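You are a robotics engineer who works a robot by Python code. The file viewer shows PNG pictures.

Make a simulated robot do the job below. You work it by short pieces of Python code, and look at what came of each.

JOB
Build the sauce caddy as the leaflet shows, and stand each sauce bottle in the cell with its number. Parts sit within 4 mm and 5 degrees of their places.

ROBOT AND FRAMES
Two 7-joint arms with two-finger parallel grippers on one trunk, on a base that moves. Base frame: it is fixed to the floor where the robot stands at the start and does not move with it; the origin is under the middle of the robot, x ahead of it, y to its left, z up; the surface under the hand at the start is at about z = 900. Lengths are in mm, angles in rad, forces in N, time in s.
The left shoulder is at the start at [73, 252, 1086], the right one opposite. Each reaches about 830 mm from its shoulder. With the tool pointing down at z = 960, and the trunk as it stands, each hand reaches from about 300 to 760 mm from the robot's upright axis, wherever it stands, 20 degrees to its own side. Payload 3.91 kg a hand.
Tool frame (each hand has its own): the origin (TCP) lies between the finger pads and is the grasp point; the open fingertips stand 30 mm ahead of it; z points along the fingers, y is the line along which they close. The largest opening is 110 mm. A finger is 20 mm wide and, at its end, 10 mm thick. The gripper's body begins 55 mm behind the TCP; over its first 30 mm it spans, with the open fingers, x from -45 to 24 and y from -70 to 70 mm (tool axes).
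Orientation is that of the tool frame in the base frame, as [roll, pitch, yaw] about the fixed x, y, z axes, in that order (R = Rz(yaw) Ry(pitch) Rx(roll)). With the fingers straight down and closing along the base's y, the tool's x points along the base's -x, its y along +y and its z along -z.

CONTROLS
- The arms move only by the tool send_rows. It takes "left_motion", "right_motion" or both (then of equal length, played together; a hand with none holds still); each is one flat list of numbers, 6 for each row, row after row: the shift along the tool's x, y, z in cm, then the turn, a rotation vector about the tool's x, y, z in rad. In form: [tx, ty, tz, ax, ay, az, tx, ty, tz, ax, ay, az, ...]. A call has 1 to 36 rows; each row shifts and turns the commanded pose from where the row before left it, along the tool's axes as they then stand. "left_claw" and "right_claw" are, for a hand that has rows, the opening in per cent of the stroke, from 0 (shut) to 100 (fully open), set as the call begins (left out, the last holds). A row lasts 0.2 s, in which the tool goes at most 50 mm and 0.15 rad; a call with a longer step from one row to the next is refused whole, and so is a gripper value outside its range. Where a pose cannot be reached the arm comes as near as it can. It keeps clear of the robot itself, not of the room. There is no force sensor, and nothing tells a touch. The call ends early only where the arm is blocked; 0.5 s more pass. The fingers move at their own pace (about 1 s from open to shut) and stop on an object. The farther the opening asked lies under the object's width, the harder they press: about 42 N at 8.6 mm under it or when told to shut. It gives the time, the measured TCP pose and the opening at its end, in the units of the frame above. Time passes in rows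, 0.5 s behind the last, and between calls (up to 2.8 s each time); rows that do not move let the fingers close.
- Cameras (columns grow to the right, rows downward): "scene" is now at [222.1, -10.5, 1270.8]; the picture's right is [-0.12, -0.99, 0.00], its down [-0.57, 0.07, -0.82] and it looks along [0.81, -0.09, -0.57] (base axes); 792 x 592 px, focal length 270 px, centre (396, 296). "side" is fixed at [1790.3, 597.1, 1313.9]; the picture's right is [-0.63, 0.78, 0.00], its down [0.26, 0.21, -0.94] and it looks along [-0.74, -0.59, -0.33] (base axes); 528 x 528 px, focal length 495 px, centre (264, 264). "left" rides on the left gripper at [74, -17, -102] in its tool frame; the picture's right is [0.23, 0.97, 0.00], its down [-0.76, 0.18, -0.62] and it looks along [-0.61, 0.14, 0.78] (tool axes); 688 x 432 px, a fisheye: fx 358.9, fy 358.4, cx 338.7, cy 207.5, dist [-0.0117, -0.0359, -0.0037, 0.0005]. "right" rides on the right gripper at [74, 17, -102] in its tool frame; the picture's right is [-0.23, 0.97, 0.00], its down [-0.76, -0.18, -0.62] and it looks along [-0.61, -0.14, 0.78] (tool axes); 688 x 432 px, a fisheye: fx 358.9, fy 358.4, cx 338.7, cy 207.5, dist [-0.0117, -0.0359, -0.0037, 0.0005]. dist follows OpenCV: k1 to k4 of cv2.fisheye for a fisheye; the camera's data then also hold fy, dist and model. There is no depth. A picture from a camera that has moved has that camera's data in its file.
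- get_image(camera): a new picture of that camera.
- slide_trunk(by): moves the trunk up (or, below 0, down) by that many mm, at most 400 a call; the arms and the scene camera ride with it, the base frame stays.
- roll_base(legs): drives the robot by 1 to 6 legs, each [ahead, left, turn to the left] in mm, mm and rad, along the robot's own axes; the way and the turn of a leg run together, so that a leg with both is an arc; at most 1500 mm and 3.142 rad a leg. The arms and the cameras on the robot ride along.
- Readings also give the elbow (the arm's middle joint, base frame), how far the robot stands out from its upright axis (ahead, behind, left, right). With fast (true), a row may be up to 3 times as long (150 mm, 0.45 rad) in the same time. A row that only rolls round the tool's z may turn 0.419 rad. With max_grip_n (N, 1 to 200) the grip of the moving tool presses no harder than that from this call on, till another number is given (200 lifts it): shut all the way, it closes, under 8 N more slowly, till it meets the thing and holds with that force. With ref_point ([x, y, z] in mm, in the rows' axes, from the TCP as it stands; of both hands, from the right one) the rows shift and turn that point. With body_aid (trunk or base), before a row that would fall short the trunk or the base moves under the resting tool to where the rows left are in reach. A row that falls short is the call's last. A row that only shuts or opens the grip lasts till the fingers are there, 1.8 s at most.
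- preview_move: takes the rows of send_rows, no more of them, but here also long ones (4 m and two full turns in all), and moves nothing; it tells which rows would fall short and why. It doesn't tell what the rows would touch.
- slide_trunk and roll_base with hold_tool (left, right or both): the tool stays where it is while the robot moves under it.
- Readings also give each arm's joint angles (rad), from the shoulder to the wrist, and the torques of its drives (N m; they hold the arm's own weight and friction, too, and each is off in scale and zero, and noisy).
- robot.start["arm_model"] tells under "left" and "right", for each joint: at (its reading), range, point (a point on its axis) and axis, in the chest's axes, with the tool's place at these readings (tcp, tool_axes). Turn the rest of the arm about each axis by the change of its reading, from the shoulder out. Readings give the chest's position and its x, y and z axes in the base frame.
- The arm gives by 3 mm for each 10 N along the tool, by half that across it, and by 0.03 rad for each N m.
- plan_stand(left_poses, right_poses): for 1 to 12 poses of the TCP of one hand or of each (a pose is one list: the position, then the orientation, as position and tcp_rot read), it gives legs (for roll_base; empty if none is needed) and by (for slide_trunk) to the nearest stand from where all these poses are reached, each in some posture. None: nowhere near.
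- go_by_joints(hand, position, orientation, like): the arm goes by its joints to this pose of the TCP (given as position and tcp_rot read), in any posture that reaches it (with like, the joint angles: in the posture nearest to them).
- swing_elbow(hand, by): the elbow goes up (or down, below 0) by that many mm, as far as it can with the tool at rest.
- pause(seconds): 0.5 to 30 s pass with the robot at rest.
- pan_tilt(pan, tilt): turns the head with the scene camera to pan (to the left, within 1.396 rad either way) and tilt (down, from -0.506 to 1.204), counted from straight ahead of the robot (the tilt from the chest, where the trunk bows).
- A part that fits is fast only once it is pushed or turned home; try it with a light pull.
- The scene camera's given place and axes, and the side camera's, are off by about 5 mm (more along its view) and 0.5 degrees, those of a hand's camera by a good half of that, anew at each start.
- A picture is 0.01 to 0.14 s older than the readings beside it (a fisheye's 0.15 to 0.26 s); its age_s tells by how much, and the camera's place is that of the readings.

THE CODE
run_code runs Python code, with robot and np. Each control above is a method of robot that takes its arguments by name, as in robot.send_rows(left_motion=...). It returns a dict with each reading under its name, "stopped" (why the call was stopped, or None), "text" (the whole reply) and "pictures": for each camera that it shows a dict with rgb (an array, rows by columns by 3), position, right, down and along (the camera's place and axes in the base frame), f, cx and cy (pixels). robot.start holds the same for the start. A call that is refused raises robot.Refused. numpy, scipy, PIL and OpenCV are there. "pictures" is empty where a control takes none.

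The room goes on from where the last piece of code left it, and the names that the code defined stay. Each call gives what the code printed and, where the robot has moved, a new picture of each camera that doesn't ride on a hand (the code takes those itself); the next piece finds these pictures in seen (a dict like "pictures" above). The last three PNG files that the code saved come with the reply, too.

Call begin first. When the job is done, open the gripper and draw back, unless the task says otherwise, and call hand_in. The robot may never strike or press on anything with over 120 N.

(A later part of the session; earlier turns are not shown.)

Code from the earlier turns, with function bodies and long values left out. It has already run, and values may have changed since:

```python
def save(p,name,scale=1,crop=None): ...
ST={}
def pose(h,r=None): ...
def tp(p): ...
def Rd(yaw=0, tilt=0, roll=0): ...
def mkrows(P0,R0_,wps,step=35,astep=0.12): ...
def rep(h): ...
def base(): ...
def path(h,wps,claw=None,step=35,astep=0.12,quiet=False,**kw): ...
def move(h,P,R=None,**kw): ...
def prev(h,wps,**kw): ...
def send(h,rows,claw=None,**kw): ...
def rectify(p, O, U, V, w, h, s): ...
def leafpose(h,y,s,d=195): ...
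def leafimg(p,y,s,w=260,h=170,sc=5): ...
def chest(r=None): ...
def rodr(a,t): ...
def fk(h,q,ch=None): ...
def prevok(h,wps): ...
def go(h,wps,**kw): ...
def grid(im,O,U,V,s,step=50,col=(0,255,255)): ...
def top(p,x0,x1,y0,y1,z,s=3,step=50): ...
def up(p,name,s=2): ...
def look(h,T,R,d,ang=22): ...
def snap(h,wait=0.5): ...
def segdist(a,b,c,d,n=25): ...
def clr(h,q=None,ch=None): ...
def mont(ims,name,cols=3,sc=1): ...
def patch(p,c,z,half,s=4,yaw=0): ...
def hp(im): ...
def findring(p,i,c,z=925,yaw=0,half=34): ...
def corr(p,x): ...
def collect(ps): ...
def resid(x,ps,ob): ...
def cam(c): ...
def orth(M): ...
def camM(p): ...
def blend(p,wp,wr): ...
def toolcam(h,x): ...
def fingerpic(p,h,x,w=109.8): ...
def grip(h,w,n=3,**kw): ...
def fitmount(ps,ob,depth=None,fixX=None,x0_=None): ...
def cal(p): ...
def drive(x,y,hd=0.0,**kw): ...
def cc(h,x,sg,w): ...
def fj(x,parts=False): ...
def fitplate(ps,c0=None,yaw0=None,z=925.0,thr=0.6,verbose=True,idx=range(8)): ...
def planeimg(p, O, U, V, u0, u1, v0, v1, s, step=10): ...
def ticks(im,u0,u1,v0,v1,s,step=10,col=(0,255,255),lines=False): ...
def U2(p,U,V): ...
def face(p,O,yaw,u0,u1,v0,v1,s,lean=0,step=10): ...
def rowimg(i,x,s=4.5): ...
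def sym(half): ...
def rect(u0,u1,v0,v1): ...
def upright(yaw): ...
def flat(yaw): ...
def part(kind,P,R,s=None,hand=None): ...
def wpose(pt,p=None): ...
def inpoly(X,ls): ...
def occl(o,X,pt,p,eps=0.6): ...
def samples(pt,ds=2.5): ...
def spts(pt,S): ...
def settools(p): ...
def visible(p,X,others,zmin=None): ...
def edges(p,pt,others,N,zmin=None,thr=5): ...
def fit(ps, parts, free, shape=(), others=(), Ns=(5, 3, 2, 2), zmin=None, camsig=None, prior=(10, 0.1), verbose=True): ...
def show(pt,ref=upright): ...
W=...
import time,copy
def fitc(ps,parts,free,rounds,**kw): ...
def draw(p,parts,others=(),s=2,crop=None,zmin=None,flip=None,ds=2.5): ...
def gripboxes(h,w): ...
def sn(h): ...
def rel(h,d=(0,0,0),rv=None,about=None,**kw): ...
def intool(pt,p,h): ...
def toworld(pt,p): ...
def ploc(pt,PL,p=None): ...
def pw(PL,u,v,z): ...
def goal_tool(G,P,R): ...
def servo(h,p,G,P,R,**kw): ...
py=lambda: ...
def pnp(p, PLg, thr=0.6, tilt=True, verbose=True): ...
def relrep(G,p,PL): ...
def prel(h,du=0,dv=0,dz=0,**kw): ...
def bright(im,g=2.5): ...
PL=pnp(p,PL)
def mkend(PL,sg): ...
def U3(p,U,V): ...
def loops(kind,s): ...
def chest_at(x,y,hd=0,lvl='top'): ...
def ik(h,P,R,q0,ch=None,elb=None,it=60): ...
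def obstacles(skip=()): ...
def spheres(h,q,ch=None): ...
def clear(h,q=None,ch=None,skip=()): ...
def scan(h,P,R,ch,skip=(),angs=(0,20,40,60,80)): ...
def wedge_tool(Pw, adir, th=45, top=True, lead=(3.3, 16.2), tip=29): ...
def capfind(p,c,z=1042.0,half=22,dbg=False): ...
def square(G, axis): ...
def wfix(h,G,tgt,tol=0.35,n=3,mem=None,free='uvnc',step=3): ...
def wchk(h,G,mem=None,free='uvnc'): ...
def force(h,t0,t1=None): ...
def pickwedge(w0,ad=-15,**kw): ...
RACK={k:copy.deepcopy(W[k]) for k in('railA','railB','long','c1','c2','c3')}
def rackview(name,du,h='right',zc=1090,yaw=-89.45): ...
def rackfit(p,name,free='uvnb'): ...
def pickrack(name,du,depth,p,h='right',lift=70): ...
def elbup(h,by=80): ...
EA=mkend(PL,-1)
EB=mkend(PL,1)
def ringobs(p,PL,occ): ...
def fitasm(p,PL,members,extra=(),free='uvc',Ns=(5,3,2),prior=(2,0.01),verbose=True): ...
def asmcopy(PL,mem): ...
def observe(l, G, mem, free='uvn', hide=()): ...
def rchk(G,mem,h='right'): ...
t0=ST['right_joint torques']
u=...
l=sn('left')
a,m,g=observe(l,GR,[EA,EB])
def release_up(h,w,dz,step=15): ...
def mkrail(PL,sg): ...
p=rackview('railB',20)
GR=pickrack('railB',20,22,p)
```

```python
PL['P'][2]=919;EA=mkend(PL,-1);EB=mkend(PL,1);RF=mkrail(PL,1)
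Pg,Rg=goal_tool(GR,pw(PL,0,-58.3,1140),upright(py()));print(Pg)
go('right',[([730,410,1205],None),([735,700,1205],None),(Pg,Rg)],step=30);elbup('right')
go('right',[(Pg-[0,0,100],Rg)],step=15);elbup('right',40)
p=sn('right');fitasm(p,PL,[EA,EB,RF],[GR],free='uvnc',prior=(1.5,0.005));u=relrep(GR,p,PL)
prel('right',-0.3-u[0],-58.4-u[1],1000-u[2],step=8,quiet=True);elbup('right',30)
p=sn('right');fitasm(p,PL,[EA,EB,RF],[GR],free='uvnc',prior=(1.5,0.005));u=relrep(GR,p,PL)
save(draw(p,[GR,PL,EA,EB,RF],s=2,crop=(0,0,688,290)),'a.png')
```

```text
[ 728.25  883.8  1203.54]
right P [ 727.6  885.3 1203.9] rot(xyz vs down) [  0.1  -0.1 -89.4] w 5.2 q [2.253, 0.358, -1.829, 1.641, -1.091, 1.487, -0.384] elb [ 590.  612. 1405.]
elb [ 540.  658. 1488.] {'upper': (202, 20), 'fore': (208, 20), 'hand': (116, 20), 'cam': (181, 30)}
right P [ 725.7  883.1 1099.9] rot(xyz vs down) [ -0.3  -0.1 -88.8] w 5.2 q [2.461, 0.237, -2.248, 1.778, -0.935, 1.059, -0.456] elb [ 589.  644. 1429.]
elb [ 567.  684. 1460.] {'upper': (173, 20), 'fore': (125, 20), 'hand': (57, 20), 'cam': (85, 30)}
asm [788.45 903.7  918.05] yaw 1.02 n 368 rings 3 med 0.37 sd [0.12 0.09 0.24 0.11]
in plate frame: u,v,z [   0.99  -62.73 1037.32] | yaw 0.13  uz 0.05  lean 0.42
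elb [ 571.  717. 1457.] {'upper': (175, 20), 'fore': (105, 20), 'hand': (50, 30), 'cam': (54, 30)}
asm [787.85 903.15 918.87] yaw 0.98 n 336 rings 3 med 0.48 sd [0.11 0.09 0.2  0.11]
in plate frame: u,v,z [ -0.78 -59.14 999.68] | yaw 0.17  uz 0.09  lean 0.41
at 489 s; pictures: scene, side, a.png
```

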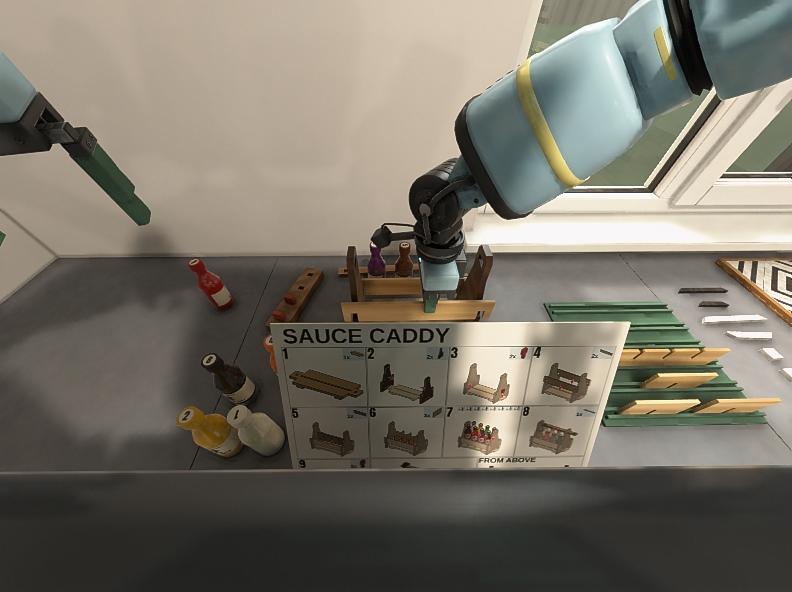

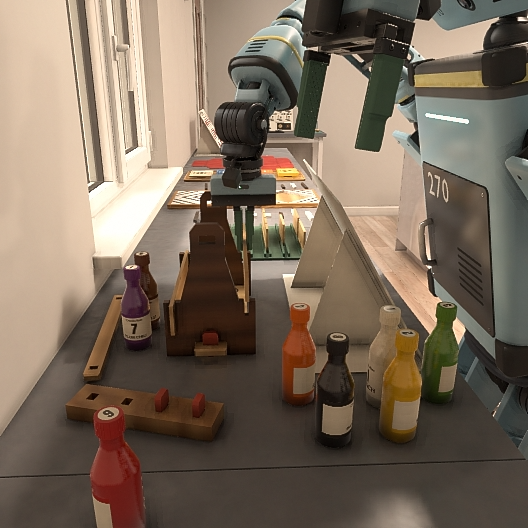

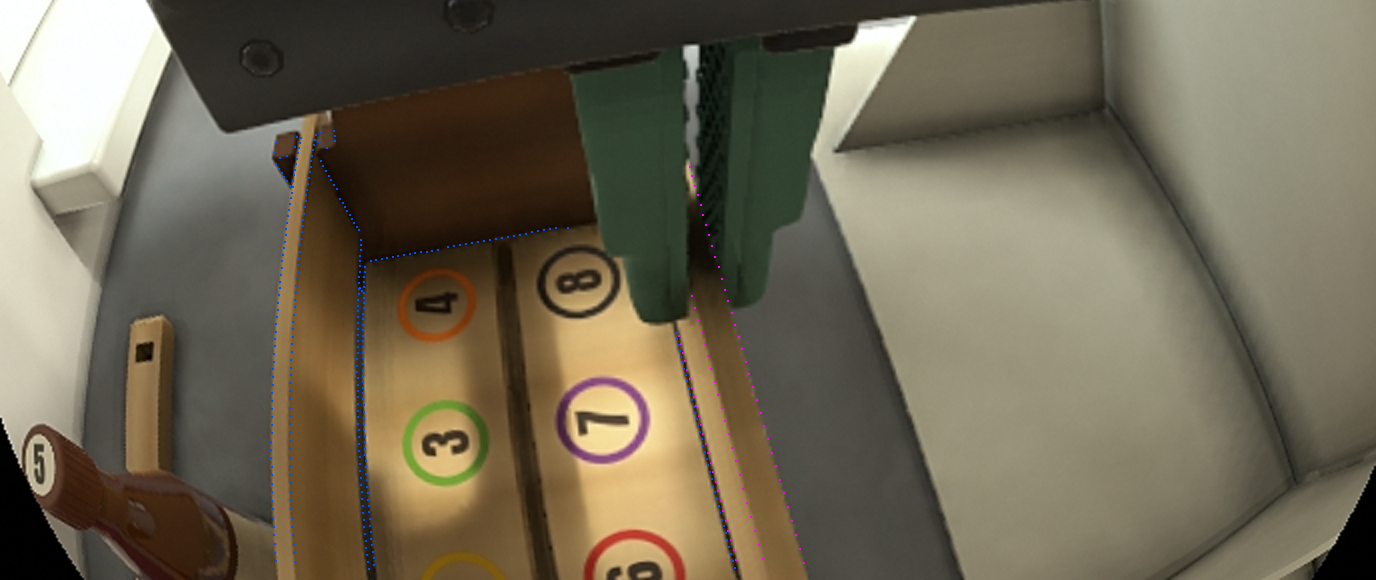

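```python
base()
def rchk(G,mem,h='right',**kw):
    p=sn(h);fitasm(p,PL,mem,[G],free='uvnabc',Ns=(4,2),prior=(1.5,0.002),verbose=False,**kw);u=relrep(G,p,PL)
    level();return p,u
def level():
    global EA,EB,RF,RN
    yaw=py();PL['R']=flat(yaw);PL['P'][2]=919
    for o,n in[(EA,mkend(PL,-1)),(EB,mkend(PL,1)),(RF,mkrail(PL,1))]+[(o,f()) for o,f in EXTRA]: o['P']=n['P'];o['R']=n['R']
EXTRA=[]
def ploc(pt,PL,p=None):
    P,R=wpose(pt,p);Pl=PL['R'].T@(P-PL['P']);Pl[2]+=PL['P'][2];return Pl,PL['R'].T@R
mem=[EA,EB,RF];level()
p,u=rchk(GR,mem)
prel('right',-0.4-u[0],-58.2-u[1],976-u[2],step=4,quiet=True);p,u=rchk(GR,mem);print(clear('right'))
prel('right',-0.4-u[0],-58.2-u[1],974-u[2],step=2,quiet=True);p,u=rchk(GR,mem);t0=ST['right_joint torques']
prel('right',0,0,-8,step=1.5,quiet=True);p,u=rchk(GR,mem);print(force('right',t0),clear('right'))
```

```text
base [297.  950.9] hd 0.002 trunk [-498.0, 16.0] chest [ 296.  951. 1248.] head [0.0, 0.848] t 489.3
in plate frame: u,v,z [ -0.67 -59.52 999.41] | yaw 0.25  uz 0.07  lean 0.09
in plate frame: u,v,z [  1.17 -58.3  976.46] | yaw 0.52  uz 0.14  lean -0.02
{'upper': (158, 20), 'fore': (94, 30), 'hand': (43, 30), 'cam': (39, 30)}
in plate frame: u,v,z [ -0.36 -58.45 973.42] | yaw 0.57  uz 0.10  lean -0.01
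in plate frame: u,v,z [ -0.69 -58.18 965.43] | yaw 0.48  uz 0.03  lean 0.05
[ 1.2 -0.6 -1.2] {'upper': (134, 20), 'fore': (85, 20), 'hand': (43, 30), 'cam': (33, 30)}
at 495 s; pictures: scene, side
```

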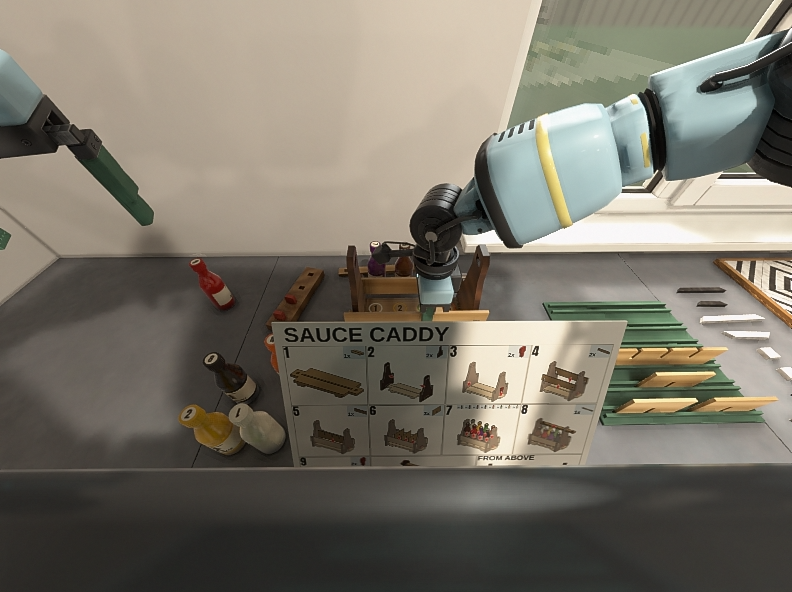

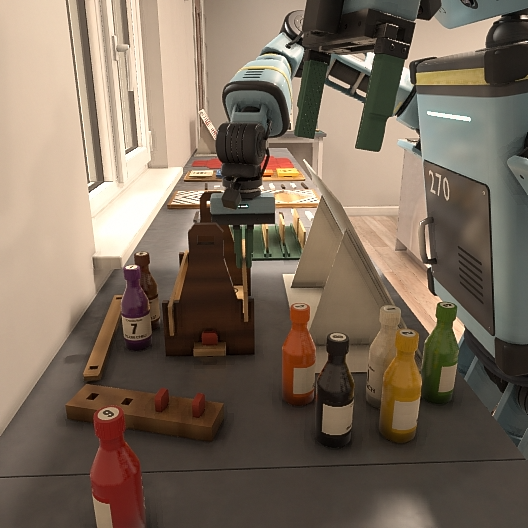

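```python
def seat(G,mem,zt,h='right',thr=2.5,n=5):
    global t0
    t0=ST[h+'_joint torques']
    for i in range(n):
        prel(h,0,0,-1.3,step=1.3,quiet=True);p,u=rchk(G,mem,h);F=force(h,t0);print(F)
        if F[2]>thr: break
    return p,u
print(PL['P'],py())
rel('right',[0,0,-18],rv=[0,0,-0.3],step=3,quiet=True);p,u=rchk(GR,mem);print(force('right',t0),clear('right'),PL['P'],py())
p,u=seat(GR,mem,945)
save(draw(p,[GR,PL]+mem,s=2,crop=(0,0,688,290)),'a.png')
if u[2]<946.5: release_up('right',14,190,25)
```

```text
[787.38 905.38 919.  ] 0.48246752762892414
in plate frame: u,v,z [ -0.54 -57.99 946.9 ] | yaw 0.38  uz 0.21  lean 0.06
[ 1.1 -1.1 -2.6] {'upper': (111, 20), 'fore': (74, 30), 'hand': (45, 30), 'cam': (27, 30)} [788.72 905.37 919.  ] 0.5463732501512493
in plate frame: u,v,z [ -0.61 -57.77 945.66] | yaw 0.38  uz 0.36  lean 0.16
[-0.1 -0.3  0.8]
in plate frame: u,v,z [ -0.66 -57.75 945.58] | yaw 0.36  uz 0.37  lean 0.16
[-0.1 -0.3  0.8]
in plate frame: u,v,z [ -0.56 -57.84 944.1 ] | yaw 0.37  uz 0.27  lean 0.16
[0.1 0.2 0.2]
in plate frame: u,v,z [ -0.61 -57.89 943.47] | yaw 0.37  uz 0.17  lean 0.12
[0.3 0.2 1.4]
in plate frame: u,v,z [ -0.7  -57.87 943.35] | yaw 0.32  uz 0.16  lean 0.01
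[-0.3 -0.3  5.7]
{'upper': (167, 20), 'fore': (192, 20), 'hand': (110, 20), 'cam': (170, 30)}
at 506 s; pictures: scene, side, a.png
```

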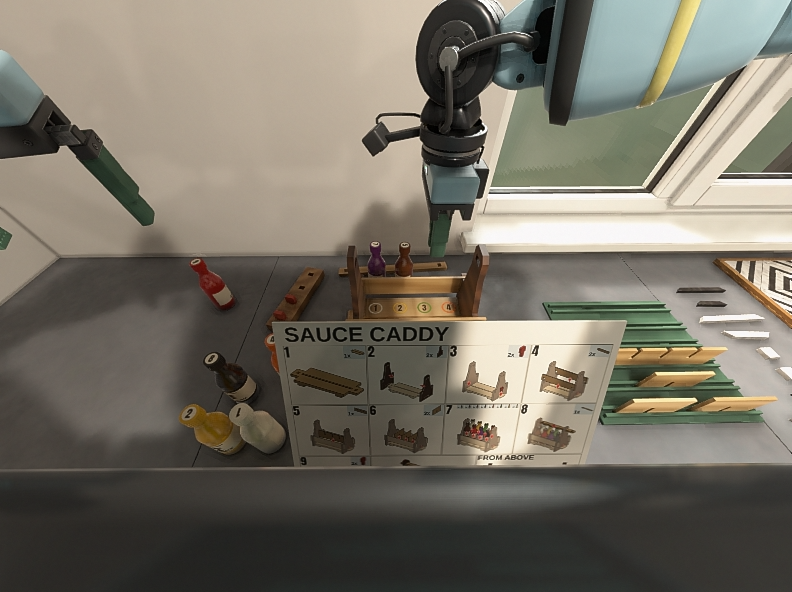

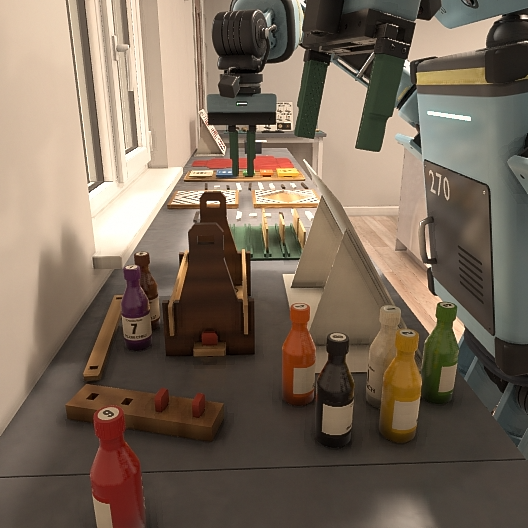

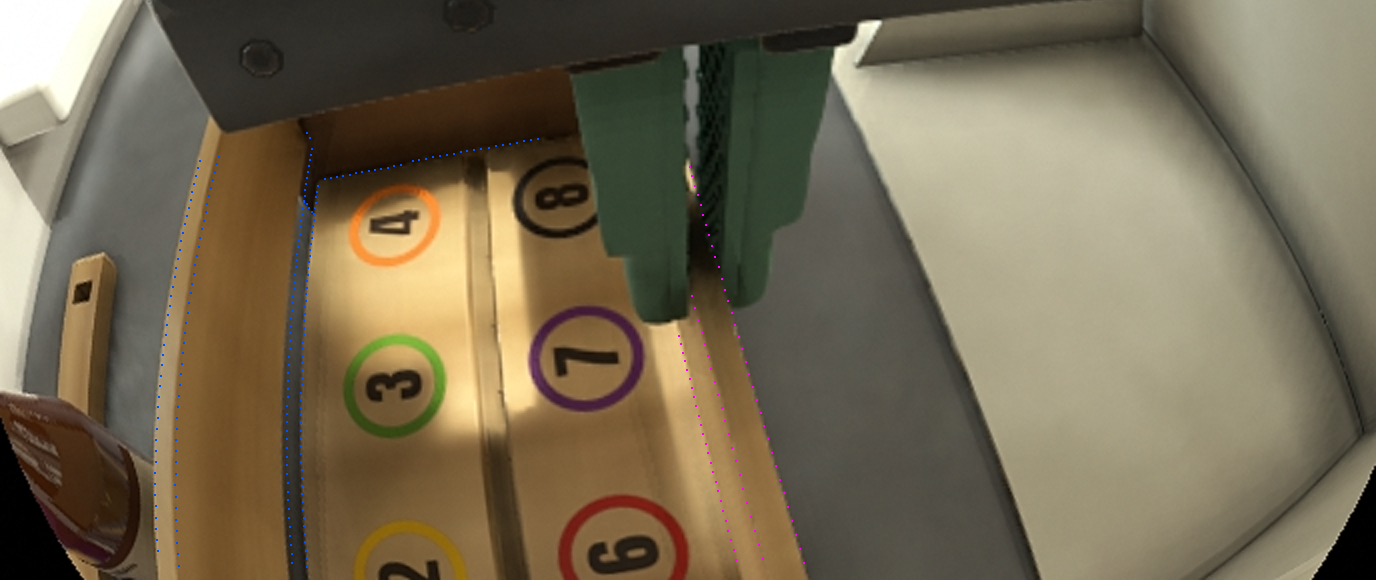

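```python
RN=mkrail(PL,-1);EXTRA.append((RN,lambda: mkrail(PL,-1)));mem=[EA,EB,RF,RN]
go('right',[([770,895,1200],Rd(-10,0))],claw=100,quiet=True)
p=sn('right');fitasm(p,PL,mem,free='uvnabc',Ns=(5,3,2),prior=(1.5,0.002))
cp=[copy.deepcopy(m) for m in mem];fit([p],cp,['unab','unab','nb','nb'],others=[PL],Ns=(3,2),prior=(1,0.01))
for m in cp: relrep(m,p,PL)
save(draw(p,[PL]+mem,s=2,crop=(0,0,688,290)),'b.png');level()
go('right',[([750,650,1205],Rd(-60,0)),([690,430,1170],Rd(-89,0))],quiet=True)
def rackfit(p,name,free='uvnb',z0=907.9):
    R_={k:copy.deepcopy(W[k]) for k in RACK}
    for k in R_: R_[k]['sel']=lambda X: X[:,1]>13; R_[k]['P']+=ROFF
    ref=R_[name];fitasm(p,ref,[v for k,v in R_.items() if k!=name],free=free,Ns=(4,3,2),prior=(1.0,0.003))
    ROFF[:]=ref['P']-W[name]['P']
    fit([p],[ref],['n'],others=[v for k,v in R_.items() if k!=name],Ns=(3,2),prior=(1,0.004),verbose=False);ref.pop('sel');return ref
ROFF=np.array([1.2,0.8,-0.6])
p=rackview('long',22)
GL=pickrack('long',22,20,p)
```

```text
asm [787.84 904.32 917.4 ] yaw 0.42 n 1178 rings 4 med 0.25 sd [0.08 0.08 0.17 0.07 0.09 0.07]
fit n 972 med|r| 0.17 inl 0.93 sd [0.16 0.43 0.23 0.51 0.13 0.35 0.23 0.31 0.08 0.1  0.16 0.2 ]
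in plate frame: u,v,z [-119.93    0.04  900.  ] | yaw 89.80  uz -0.00  lean -0.06
in plate frame: u,v,z [119.24   0.   900.  ] | yaw 89.62  uz -0.00  lean -0.09
in plate frame: u,v,z [  0.    58.52 945.  ] | yaw 0.00  uz -0.00  lean -0.00
in plate frame: u,v,z [  0.   -58.45 945.  ] | yaw 0.28  uz -0.00  lean -0.00
fit n 440 med|r| 0.14 inl 0.96 sd [0.32 0.08 0.14 0.25 0.08 0.22 0.22 0.16 0.36 0.21 0.15 0.33]
long P [675.1  420.3  908.51] yaw 0.53 u_z(deg) 0.00 lean -0.37
right P [ 678.1  399.6 1089.1] rot(xyz vs down) [ -0.3   0.1 -89.6] w 32.3 q [2.349, 1.447, -2.187, 1.662, -1.497, 1.569, -1.384] elb [ 371.  372. 1277.]
asm [675.23 420.74 908.79] yaw 0.47 n 438 rings 0 med 0.19 sd [0.15 0.26 0.09 0.1 ]
asm [675.56 421.76 908.87] yaw 0.46 n 404 rings 0 med 0.24 sd [0.1  0.11 0.06 0.09]
asm [674.96 422.64 908.75] yaw 0.48 n 408 rings 0 med 0.26 sd [0.1  0.11 0.05 0.09]
G [21.58 -0.26 75.46] [[-1.    0.   -0.  ]
 [ 0.   -0.01 -1.  ]
 [-0.   -1.    0.01]]
width 4.9
right P [ 674.4  401.6 1054.7] rot(xyz vs down) [ -0.3   0.  -89.6] w 4.9 q [2.15, 1.452, -2.093, 1.658, -1.527, 1.485, -1.386] elb [ 371.  371. 1272.]
fit n 98 med|r| 0.14 inl 0.82 sd [0.06 0.22]
G [21.58  0.19 75.46] [[-1.  0.  0.]
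 [-0. -0. -1.]
 [-0. -1.  0.]]
at 523 s; pictures: scene, side, b.png, a.png
```

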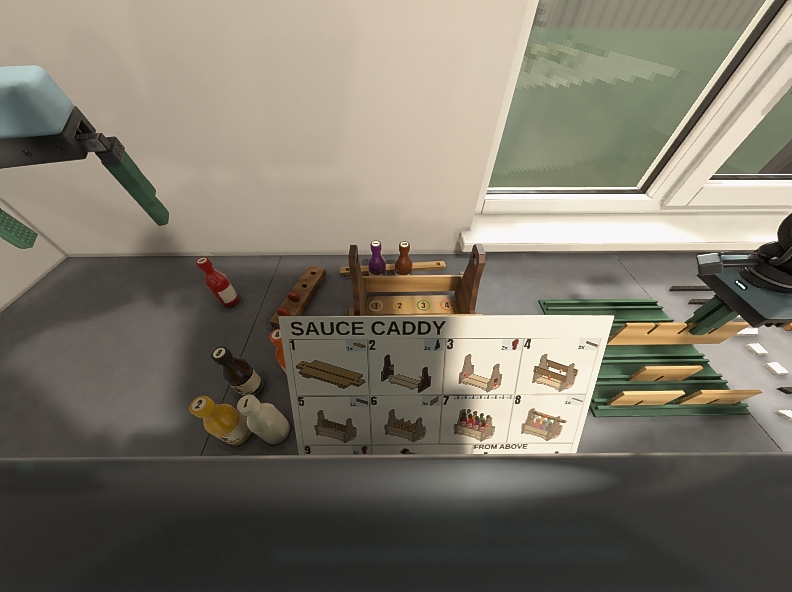

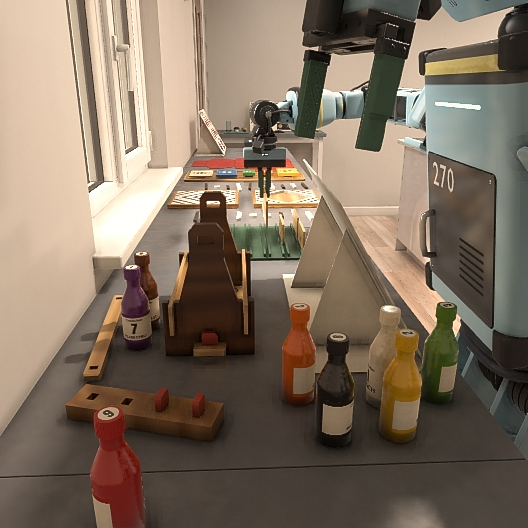

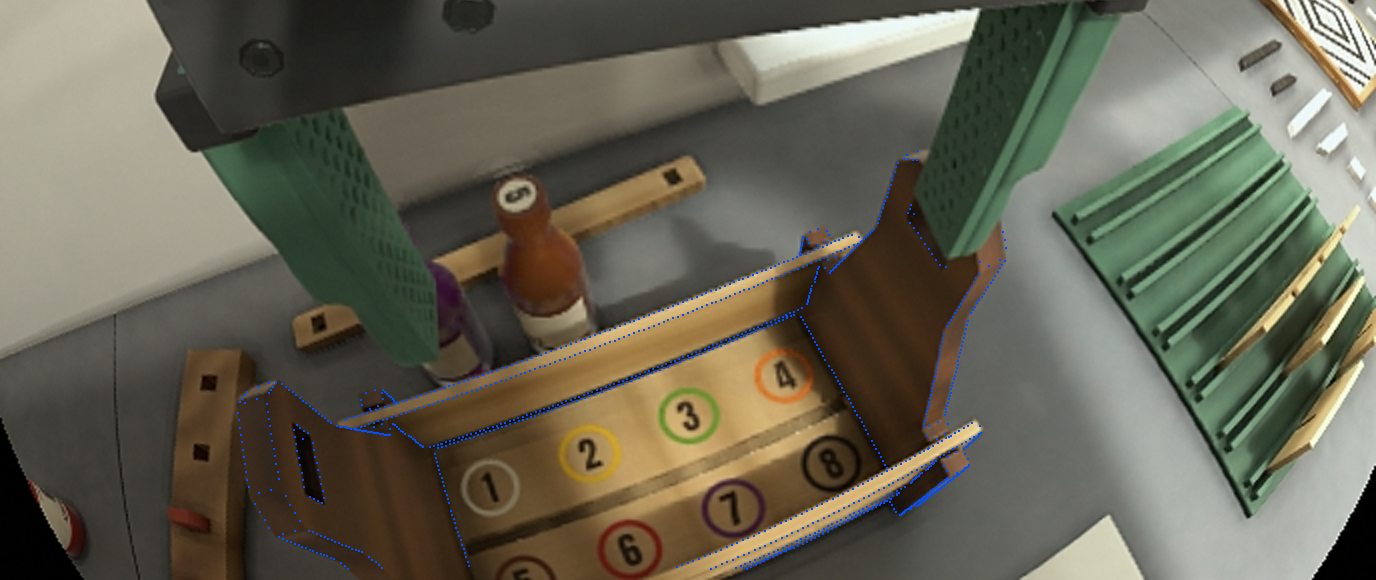

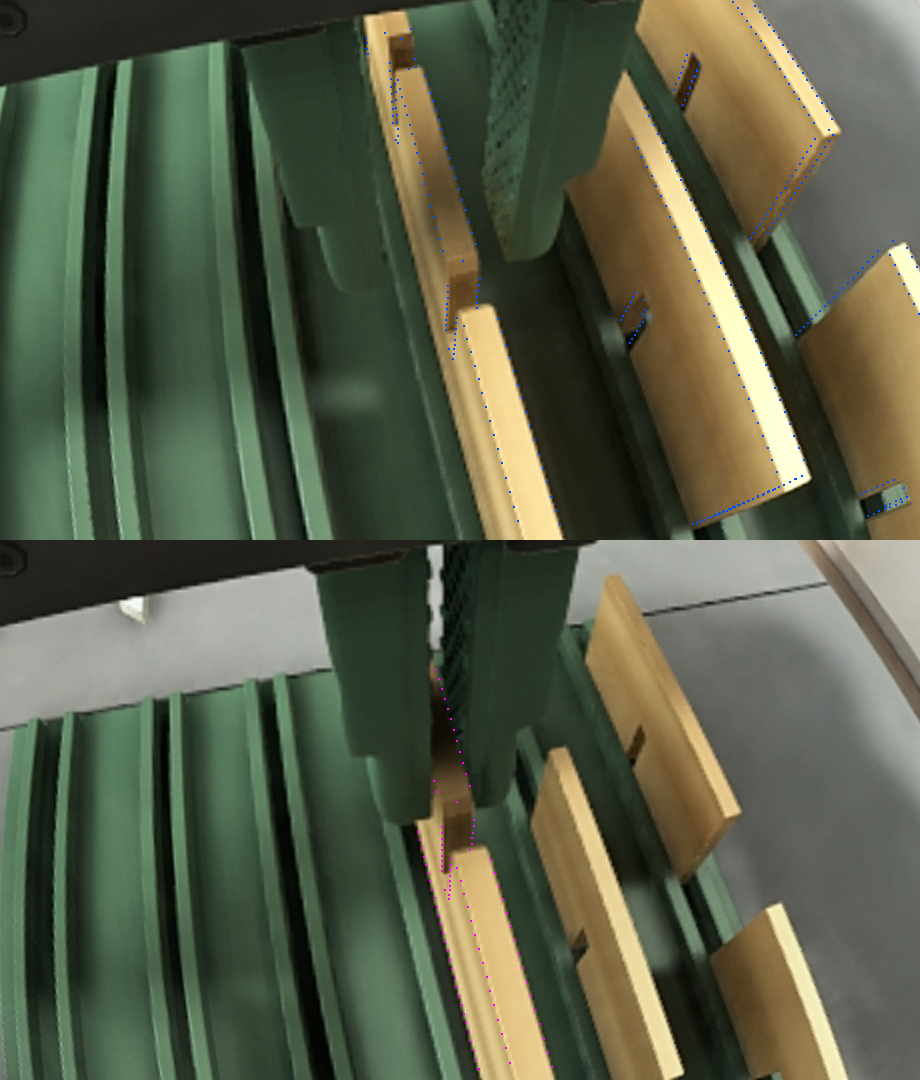

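```python
Pg,Rg=goal_tool(GL,pw(PL,0,0,1135),upright(py()-18));print(Pg)
go('right',[([690,410,1215],None),([770,700,1215],None),(Pg,Rg)],step=30);elbup('right')
p,u=rchk(GL,mem)
prel('right',-u[0],-u[1],0,step=3,quiet=True)
prel('right',0,0,-100,step=15,quiet=True);elbup('right',40);p,u=rchk(GL,mem)
prel('right',-u[0],-u[1],-50,step=12,quiet=True);elbup('right',30);p,u=rchk(GL,mem)
prel('right',-u[0],-u[1],940-u[2],step=8,quiet=True);elbup('right',30);p,u=rchk(GL,mem)
save(draw(p,[GL,PL]+mem,s=2,crop=(0,0,688,290)),'a.png')
```

```text
[ 781.13  883.71 1210.43]
right P [ 784.6  883.9 1208.6] rot(xyz vs down) [   0.     0.1 -107.6] w 4.9 q [2.168, 0.283, -1.829, 1.372, -1.119, 1.541, -0.239] elb [ 602.  635. 1395.]
elb [ 561.  684. 1472.] {'upper': (195, 20), 'fore': (182, 'wall'), 'hand': (144, 30), 'cam': (172, 'wall')}
in plate frame: u,v,z [   1.64    2.71 1135.34] | yaw -18.24  uz -0.65  lean 0.03
elb [ 580.  705. 1447.] {'upper': (180, 20), 'fore': (140, 30), 'hand': (62, 30), 'cam': (96, 30)}
in plate frame: u,v,z [   1.4    -0.63 1036.2 ] | yaw -18.22  uz -0.40  lean -0.16
elb [ 590.  714. 1426.] {'upper': (163, 20), 'fore': (98, 30), 'hand': (35, 30), 'cam': (59, 30)}
in plate frame: u,v,z [  0.26   0.31 985.03] | yaw -18.20  uz -0.48  lean -0.39
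elb [ 611.  703. 1390.] {'upper': (136, 20), 'fore': (66, 30), 'hand': (32, 30), 'cam': (35, 30)}
in plate frame: u,v,z [ -0.88  -0.43 938.67] | yaw -18.08  uz -0.52  lean -0.35
at 541 s; pictures: scene, side, a.png
```

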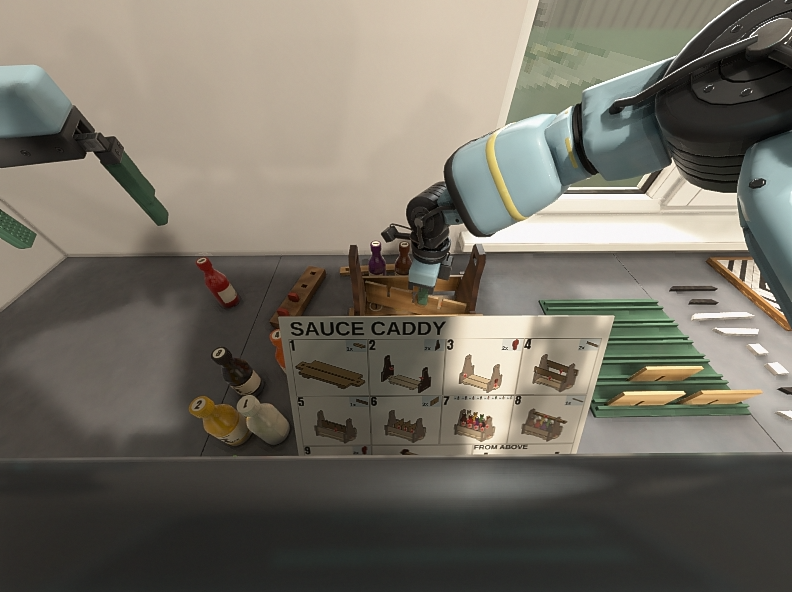

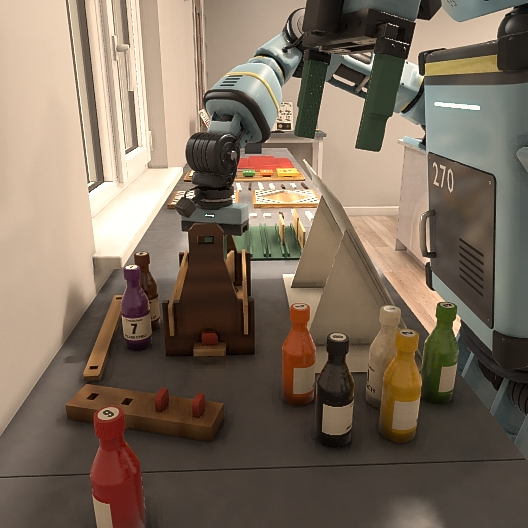

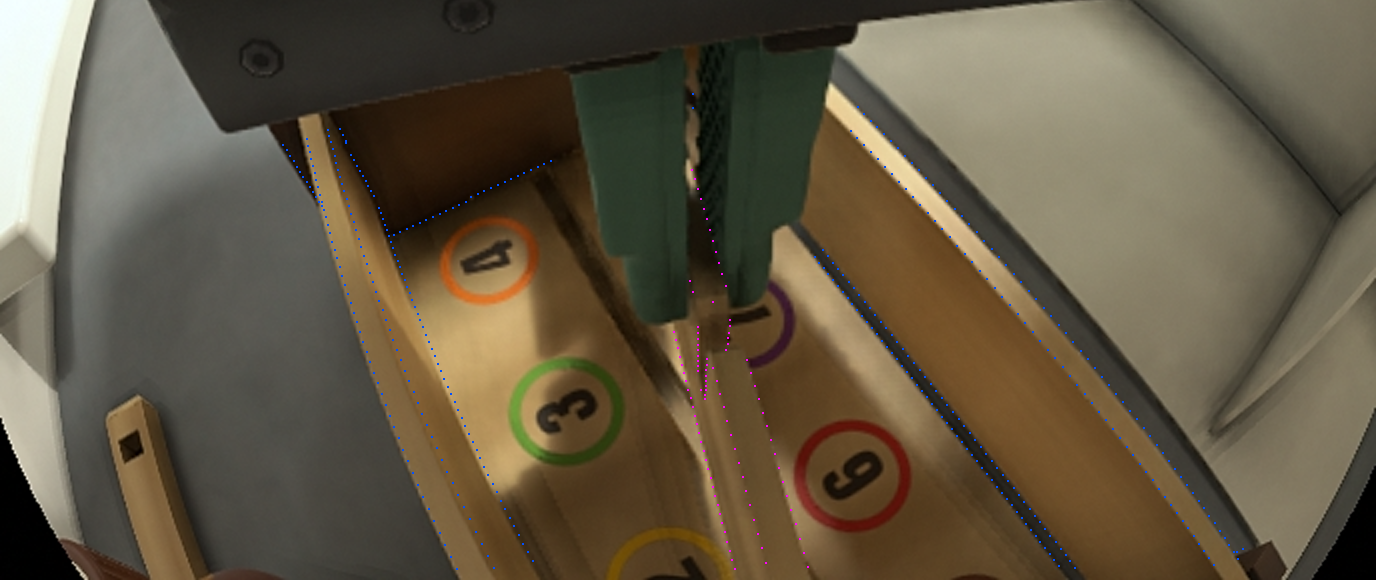

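```python
def align(G,mem,tgt,yaw,h='right',rot=True,step=3,astep=0.03):
    p=sn(h);fitasm(p,PL,mem,[G],free='uvnabc',Ns=(4,2),prior=(1.5,0.002),verbose=False);u=relrep(G,p,PL)
    Pt=PL['P']+PL['R']@[tgt[0],tgt[1],tgt[2]-919];Rt=PL['R']@flat(0).T@upright(yaw)
    if rot: servo(h,p,G,Pt,Rt,step=step,astep=astep,quiet=True)
    else: rel(h,Pt-wpose(G,p)[0],step=step,quiet=True)
    level()
align(GL,mem,[0,0,936],-8)
align(GL,mem,[0,0,932],0)
p,u=rchk(GL,mem);print(clear('right'))
save(draw(p,[GL,PL]+mem,s=3,crop=(130,0,580,270)),'a.png')
```

```text
in plate frame: u,v,z [ -0.8   -0.46 938.65] | yaw -18.08  uz -0.50  lean -0.35
servo d [ 4.78 -1.17 -2.49] rv [-0.32  0.48 10.08]
in plate frame: u,v,z [  0.16   0.13 936.32] | yaw -8.43  uz 0.19  lean -0.02
servo d [ 3.   -0.31 -4.41] rv [0.24 0.01 8.43]
in plate frame: u,v,z [  0.07   0.34 931.63] | yaw 0.07  uz 0.00  lean 0.06
{'upper': (93, 20), 'fore': (52, 30), 'hand': (41, 30), 'cam': (24, 30)}
at 545 s; pictures: scene, side, a.png
```

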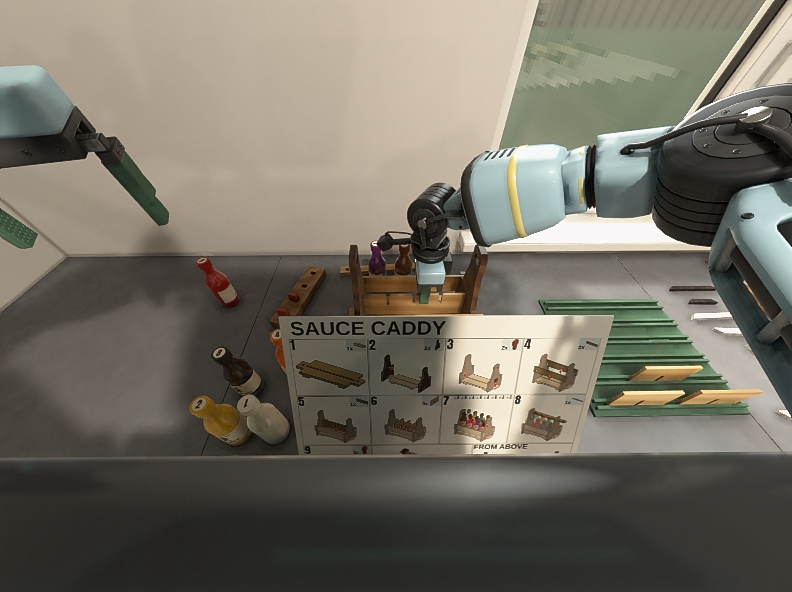

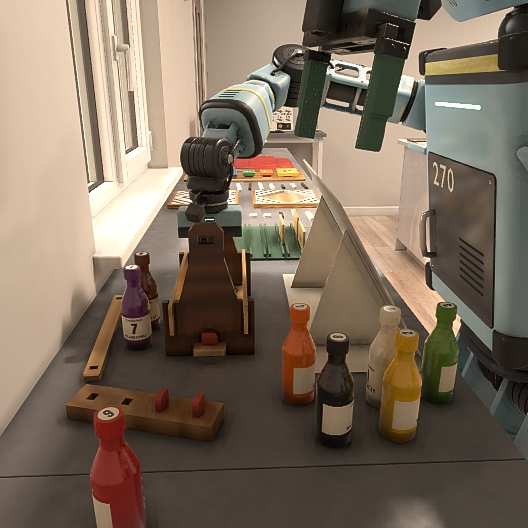

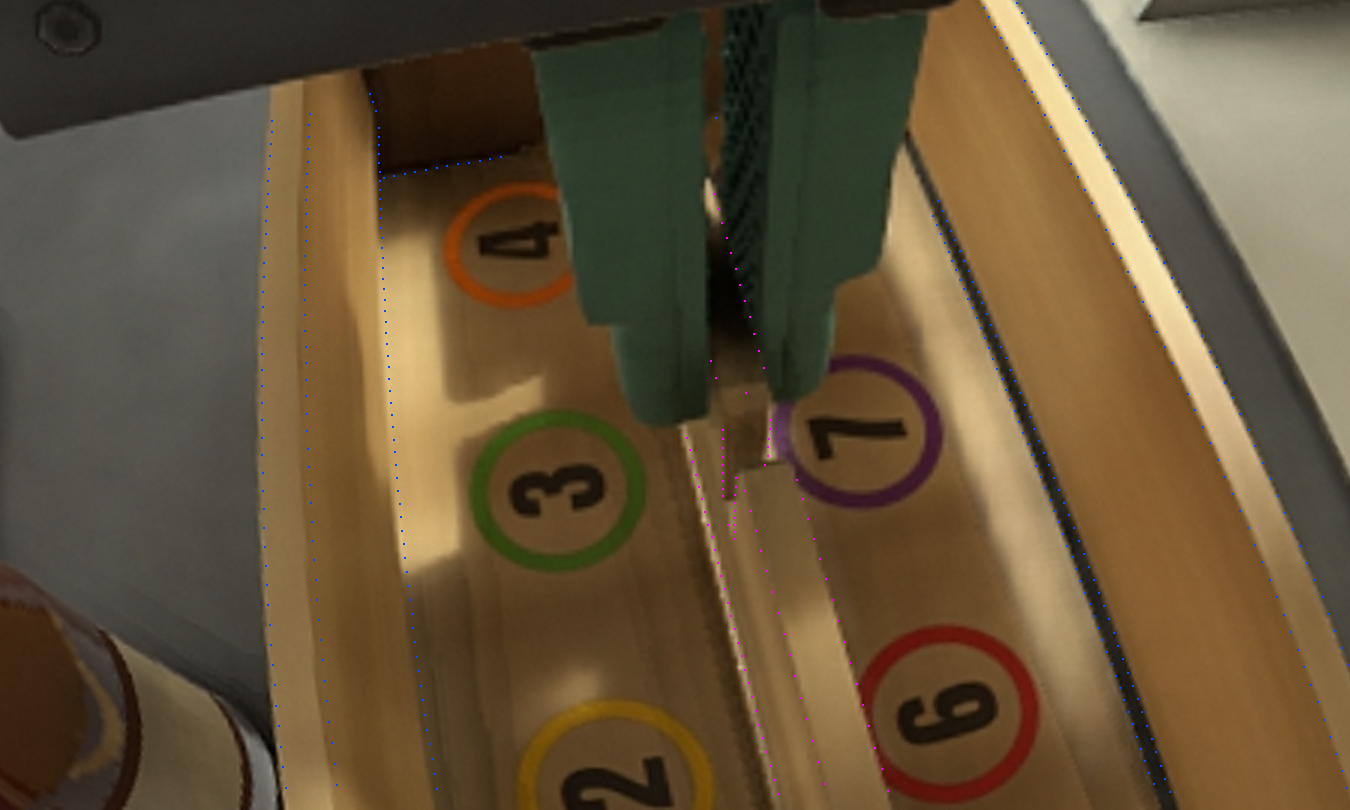

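```python
elbup('right',40);p,u=rchk(GL,mem)
prel('right',-u[0],-u[1],926.5-u[2],step=2,quiet=True);p,u=rchk(GL,mem);t0=ST['right_joint torques']
prel('right',0,-u[1],-3.5,step=1.2,quiet=True);p,u=rchk(GL,mem);print(force('right',t0))
p,u=seat(GL,mem,920.5);print(clear('right'))
save(draw(p,[GL,PL]+mem,s=3,crop=(130,0,580,270)),'a.png')
```

```text
elb [ 618.  692. 1372.] {'upper': (122, 20), 'fore': (62, 30), 'hand': (43, 30), 'cam': (23, 30)}
in plate frame: u,v,z [ -0.13  -0.37 932.25] | yaw 0.08  uz 0.01  lean 0.15
in plate frame: u,v,z [  0.76   0.8  926.76] | yaw -0.00  uz -0.09  lean 0.25
in plate frame: u,v,z [  0.7   -0.69 922.6 ] | yaw -0.03  uz -0.18  lean 0.27
[ 0.5  0.9 -1.9]
in plate frame: u,v,z [  0.8   -0.57 921.65] | yaw -0.00  uz -0.12  lean 0.25
[ 0.  -0.9  1. ]
in plate frame: u,v,z [  0.73  -0.68 919.81] | yaw 0.07  uz -0.02  lean 0.28
[ 0.1 -1.   0.6]
in plate frame: u,v,z [  0.54  -0.55 919.12] | yaw 0.08  uz -0.27  lean 0.24
[ 0.4 -0.5  1.8]
in plate frame: u,v,z [  0.46  -0.56 919.1 ] | yaw 0.09  uz -0.26  lean 0.25
[ 0.  -1.   3.7]
{'upper': (93, 20), 'fore': (45, 30), 'hand': (40, 30), 'cam': (24, 30)}
at 554 s; pictures: scene, side, a.png
```

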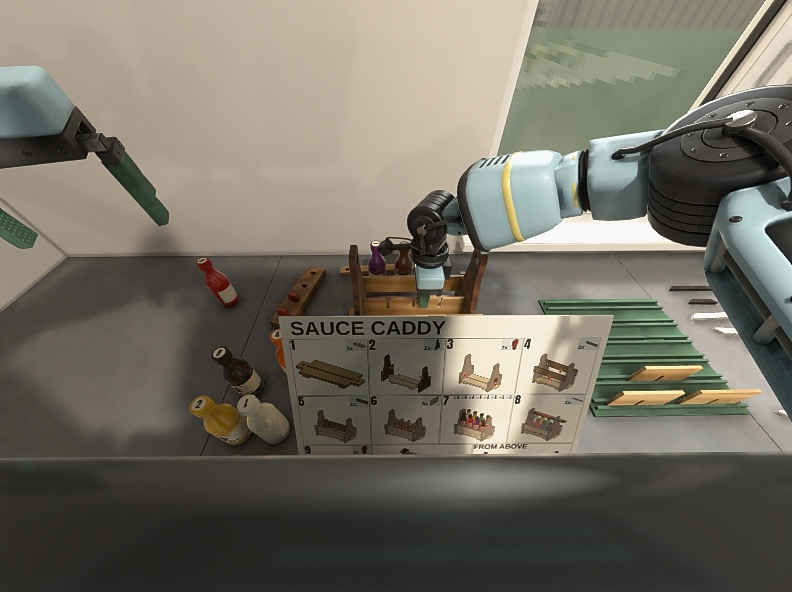

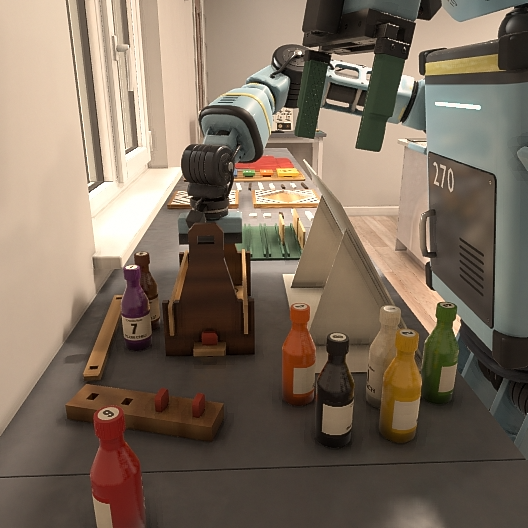

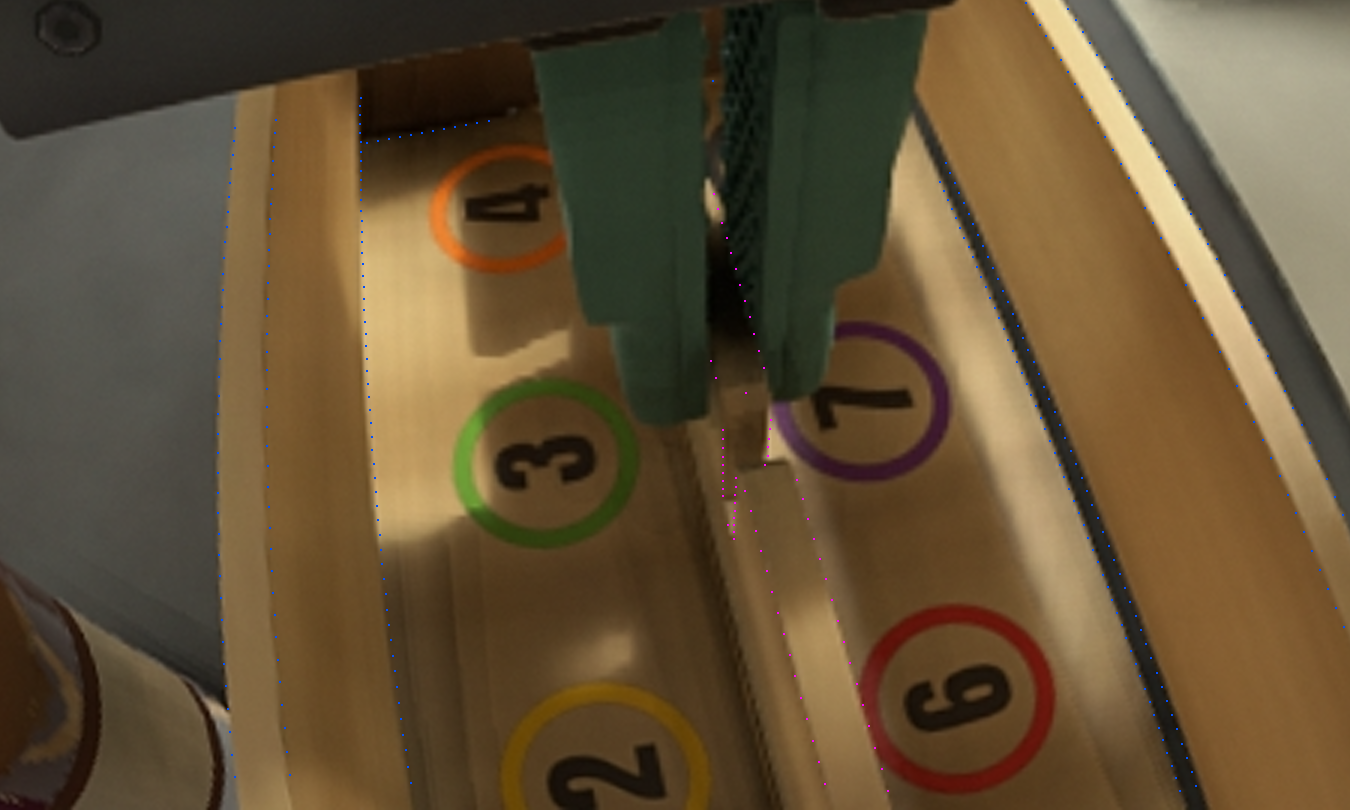

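```python
prel('right',0,0.3,1.6,step=0.8,quiet=True);p,u=rchk(GL,mem)
release_up('right',18,200,20)
go('right',[([775,895,1200],Rd(-10,0))],claw=100,quiet=True)
LD=part('long',pw(PL,0,0,919.7),upright(py()))
p=sn('right');fitasm(p,PL,mem,[LD],free='uvnabc',Ns=(5,3,2),prior=(1.5,0.002))
LD=part('long',PL['P']+PL['R']@[0,0,0.7],PL['R']@flat(0).T@upright(0));fit([p],[LD],['unab'],others=[PL]+mem,Ns=(4,3,2),prior=(1,0.03));relrep(LD,p,PL)
save(draw(p,[PL,LD]+mem,s=3,crop=(100,0,600,230)),'a.png');level()
```

```text
in plate frame: u,v,z [  0.45  -0.65 919.12] | yaw 0.05  uz -0.19  lean 0.27
{'upper': (161, 20), 'fore': (178, 'wall'), 'hand': (133, 30), 'cam': (165, 30)}
asm [786.59 905.09 919.49] yaw 0.83 n 1128 rings 2 med 0.36 sd [0.1  0.09 0.19 0.07 0.12 0.07]
fit n 282 med|r| 0.18 inl 0.92 sd [0.16 0.4  0.64 0.13]
in plate frame: u,v,z [  0.57  -0.39 919.7 ] | yaw -0.15  uz -0.00  lean -0.21
at 562 s; pictures: scene, side, a.png
```

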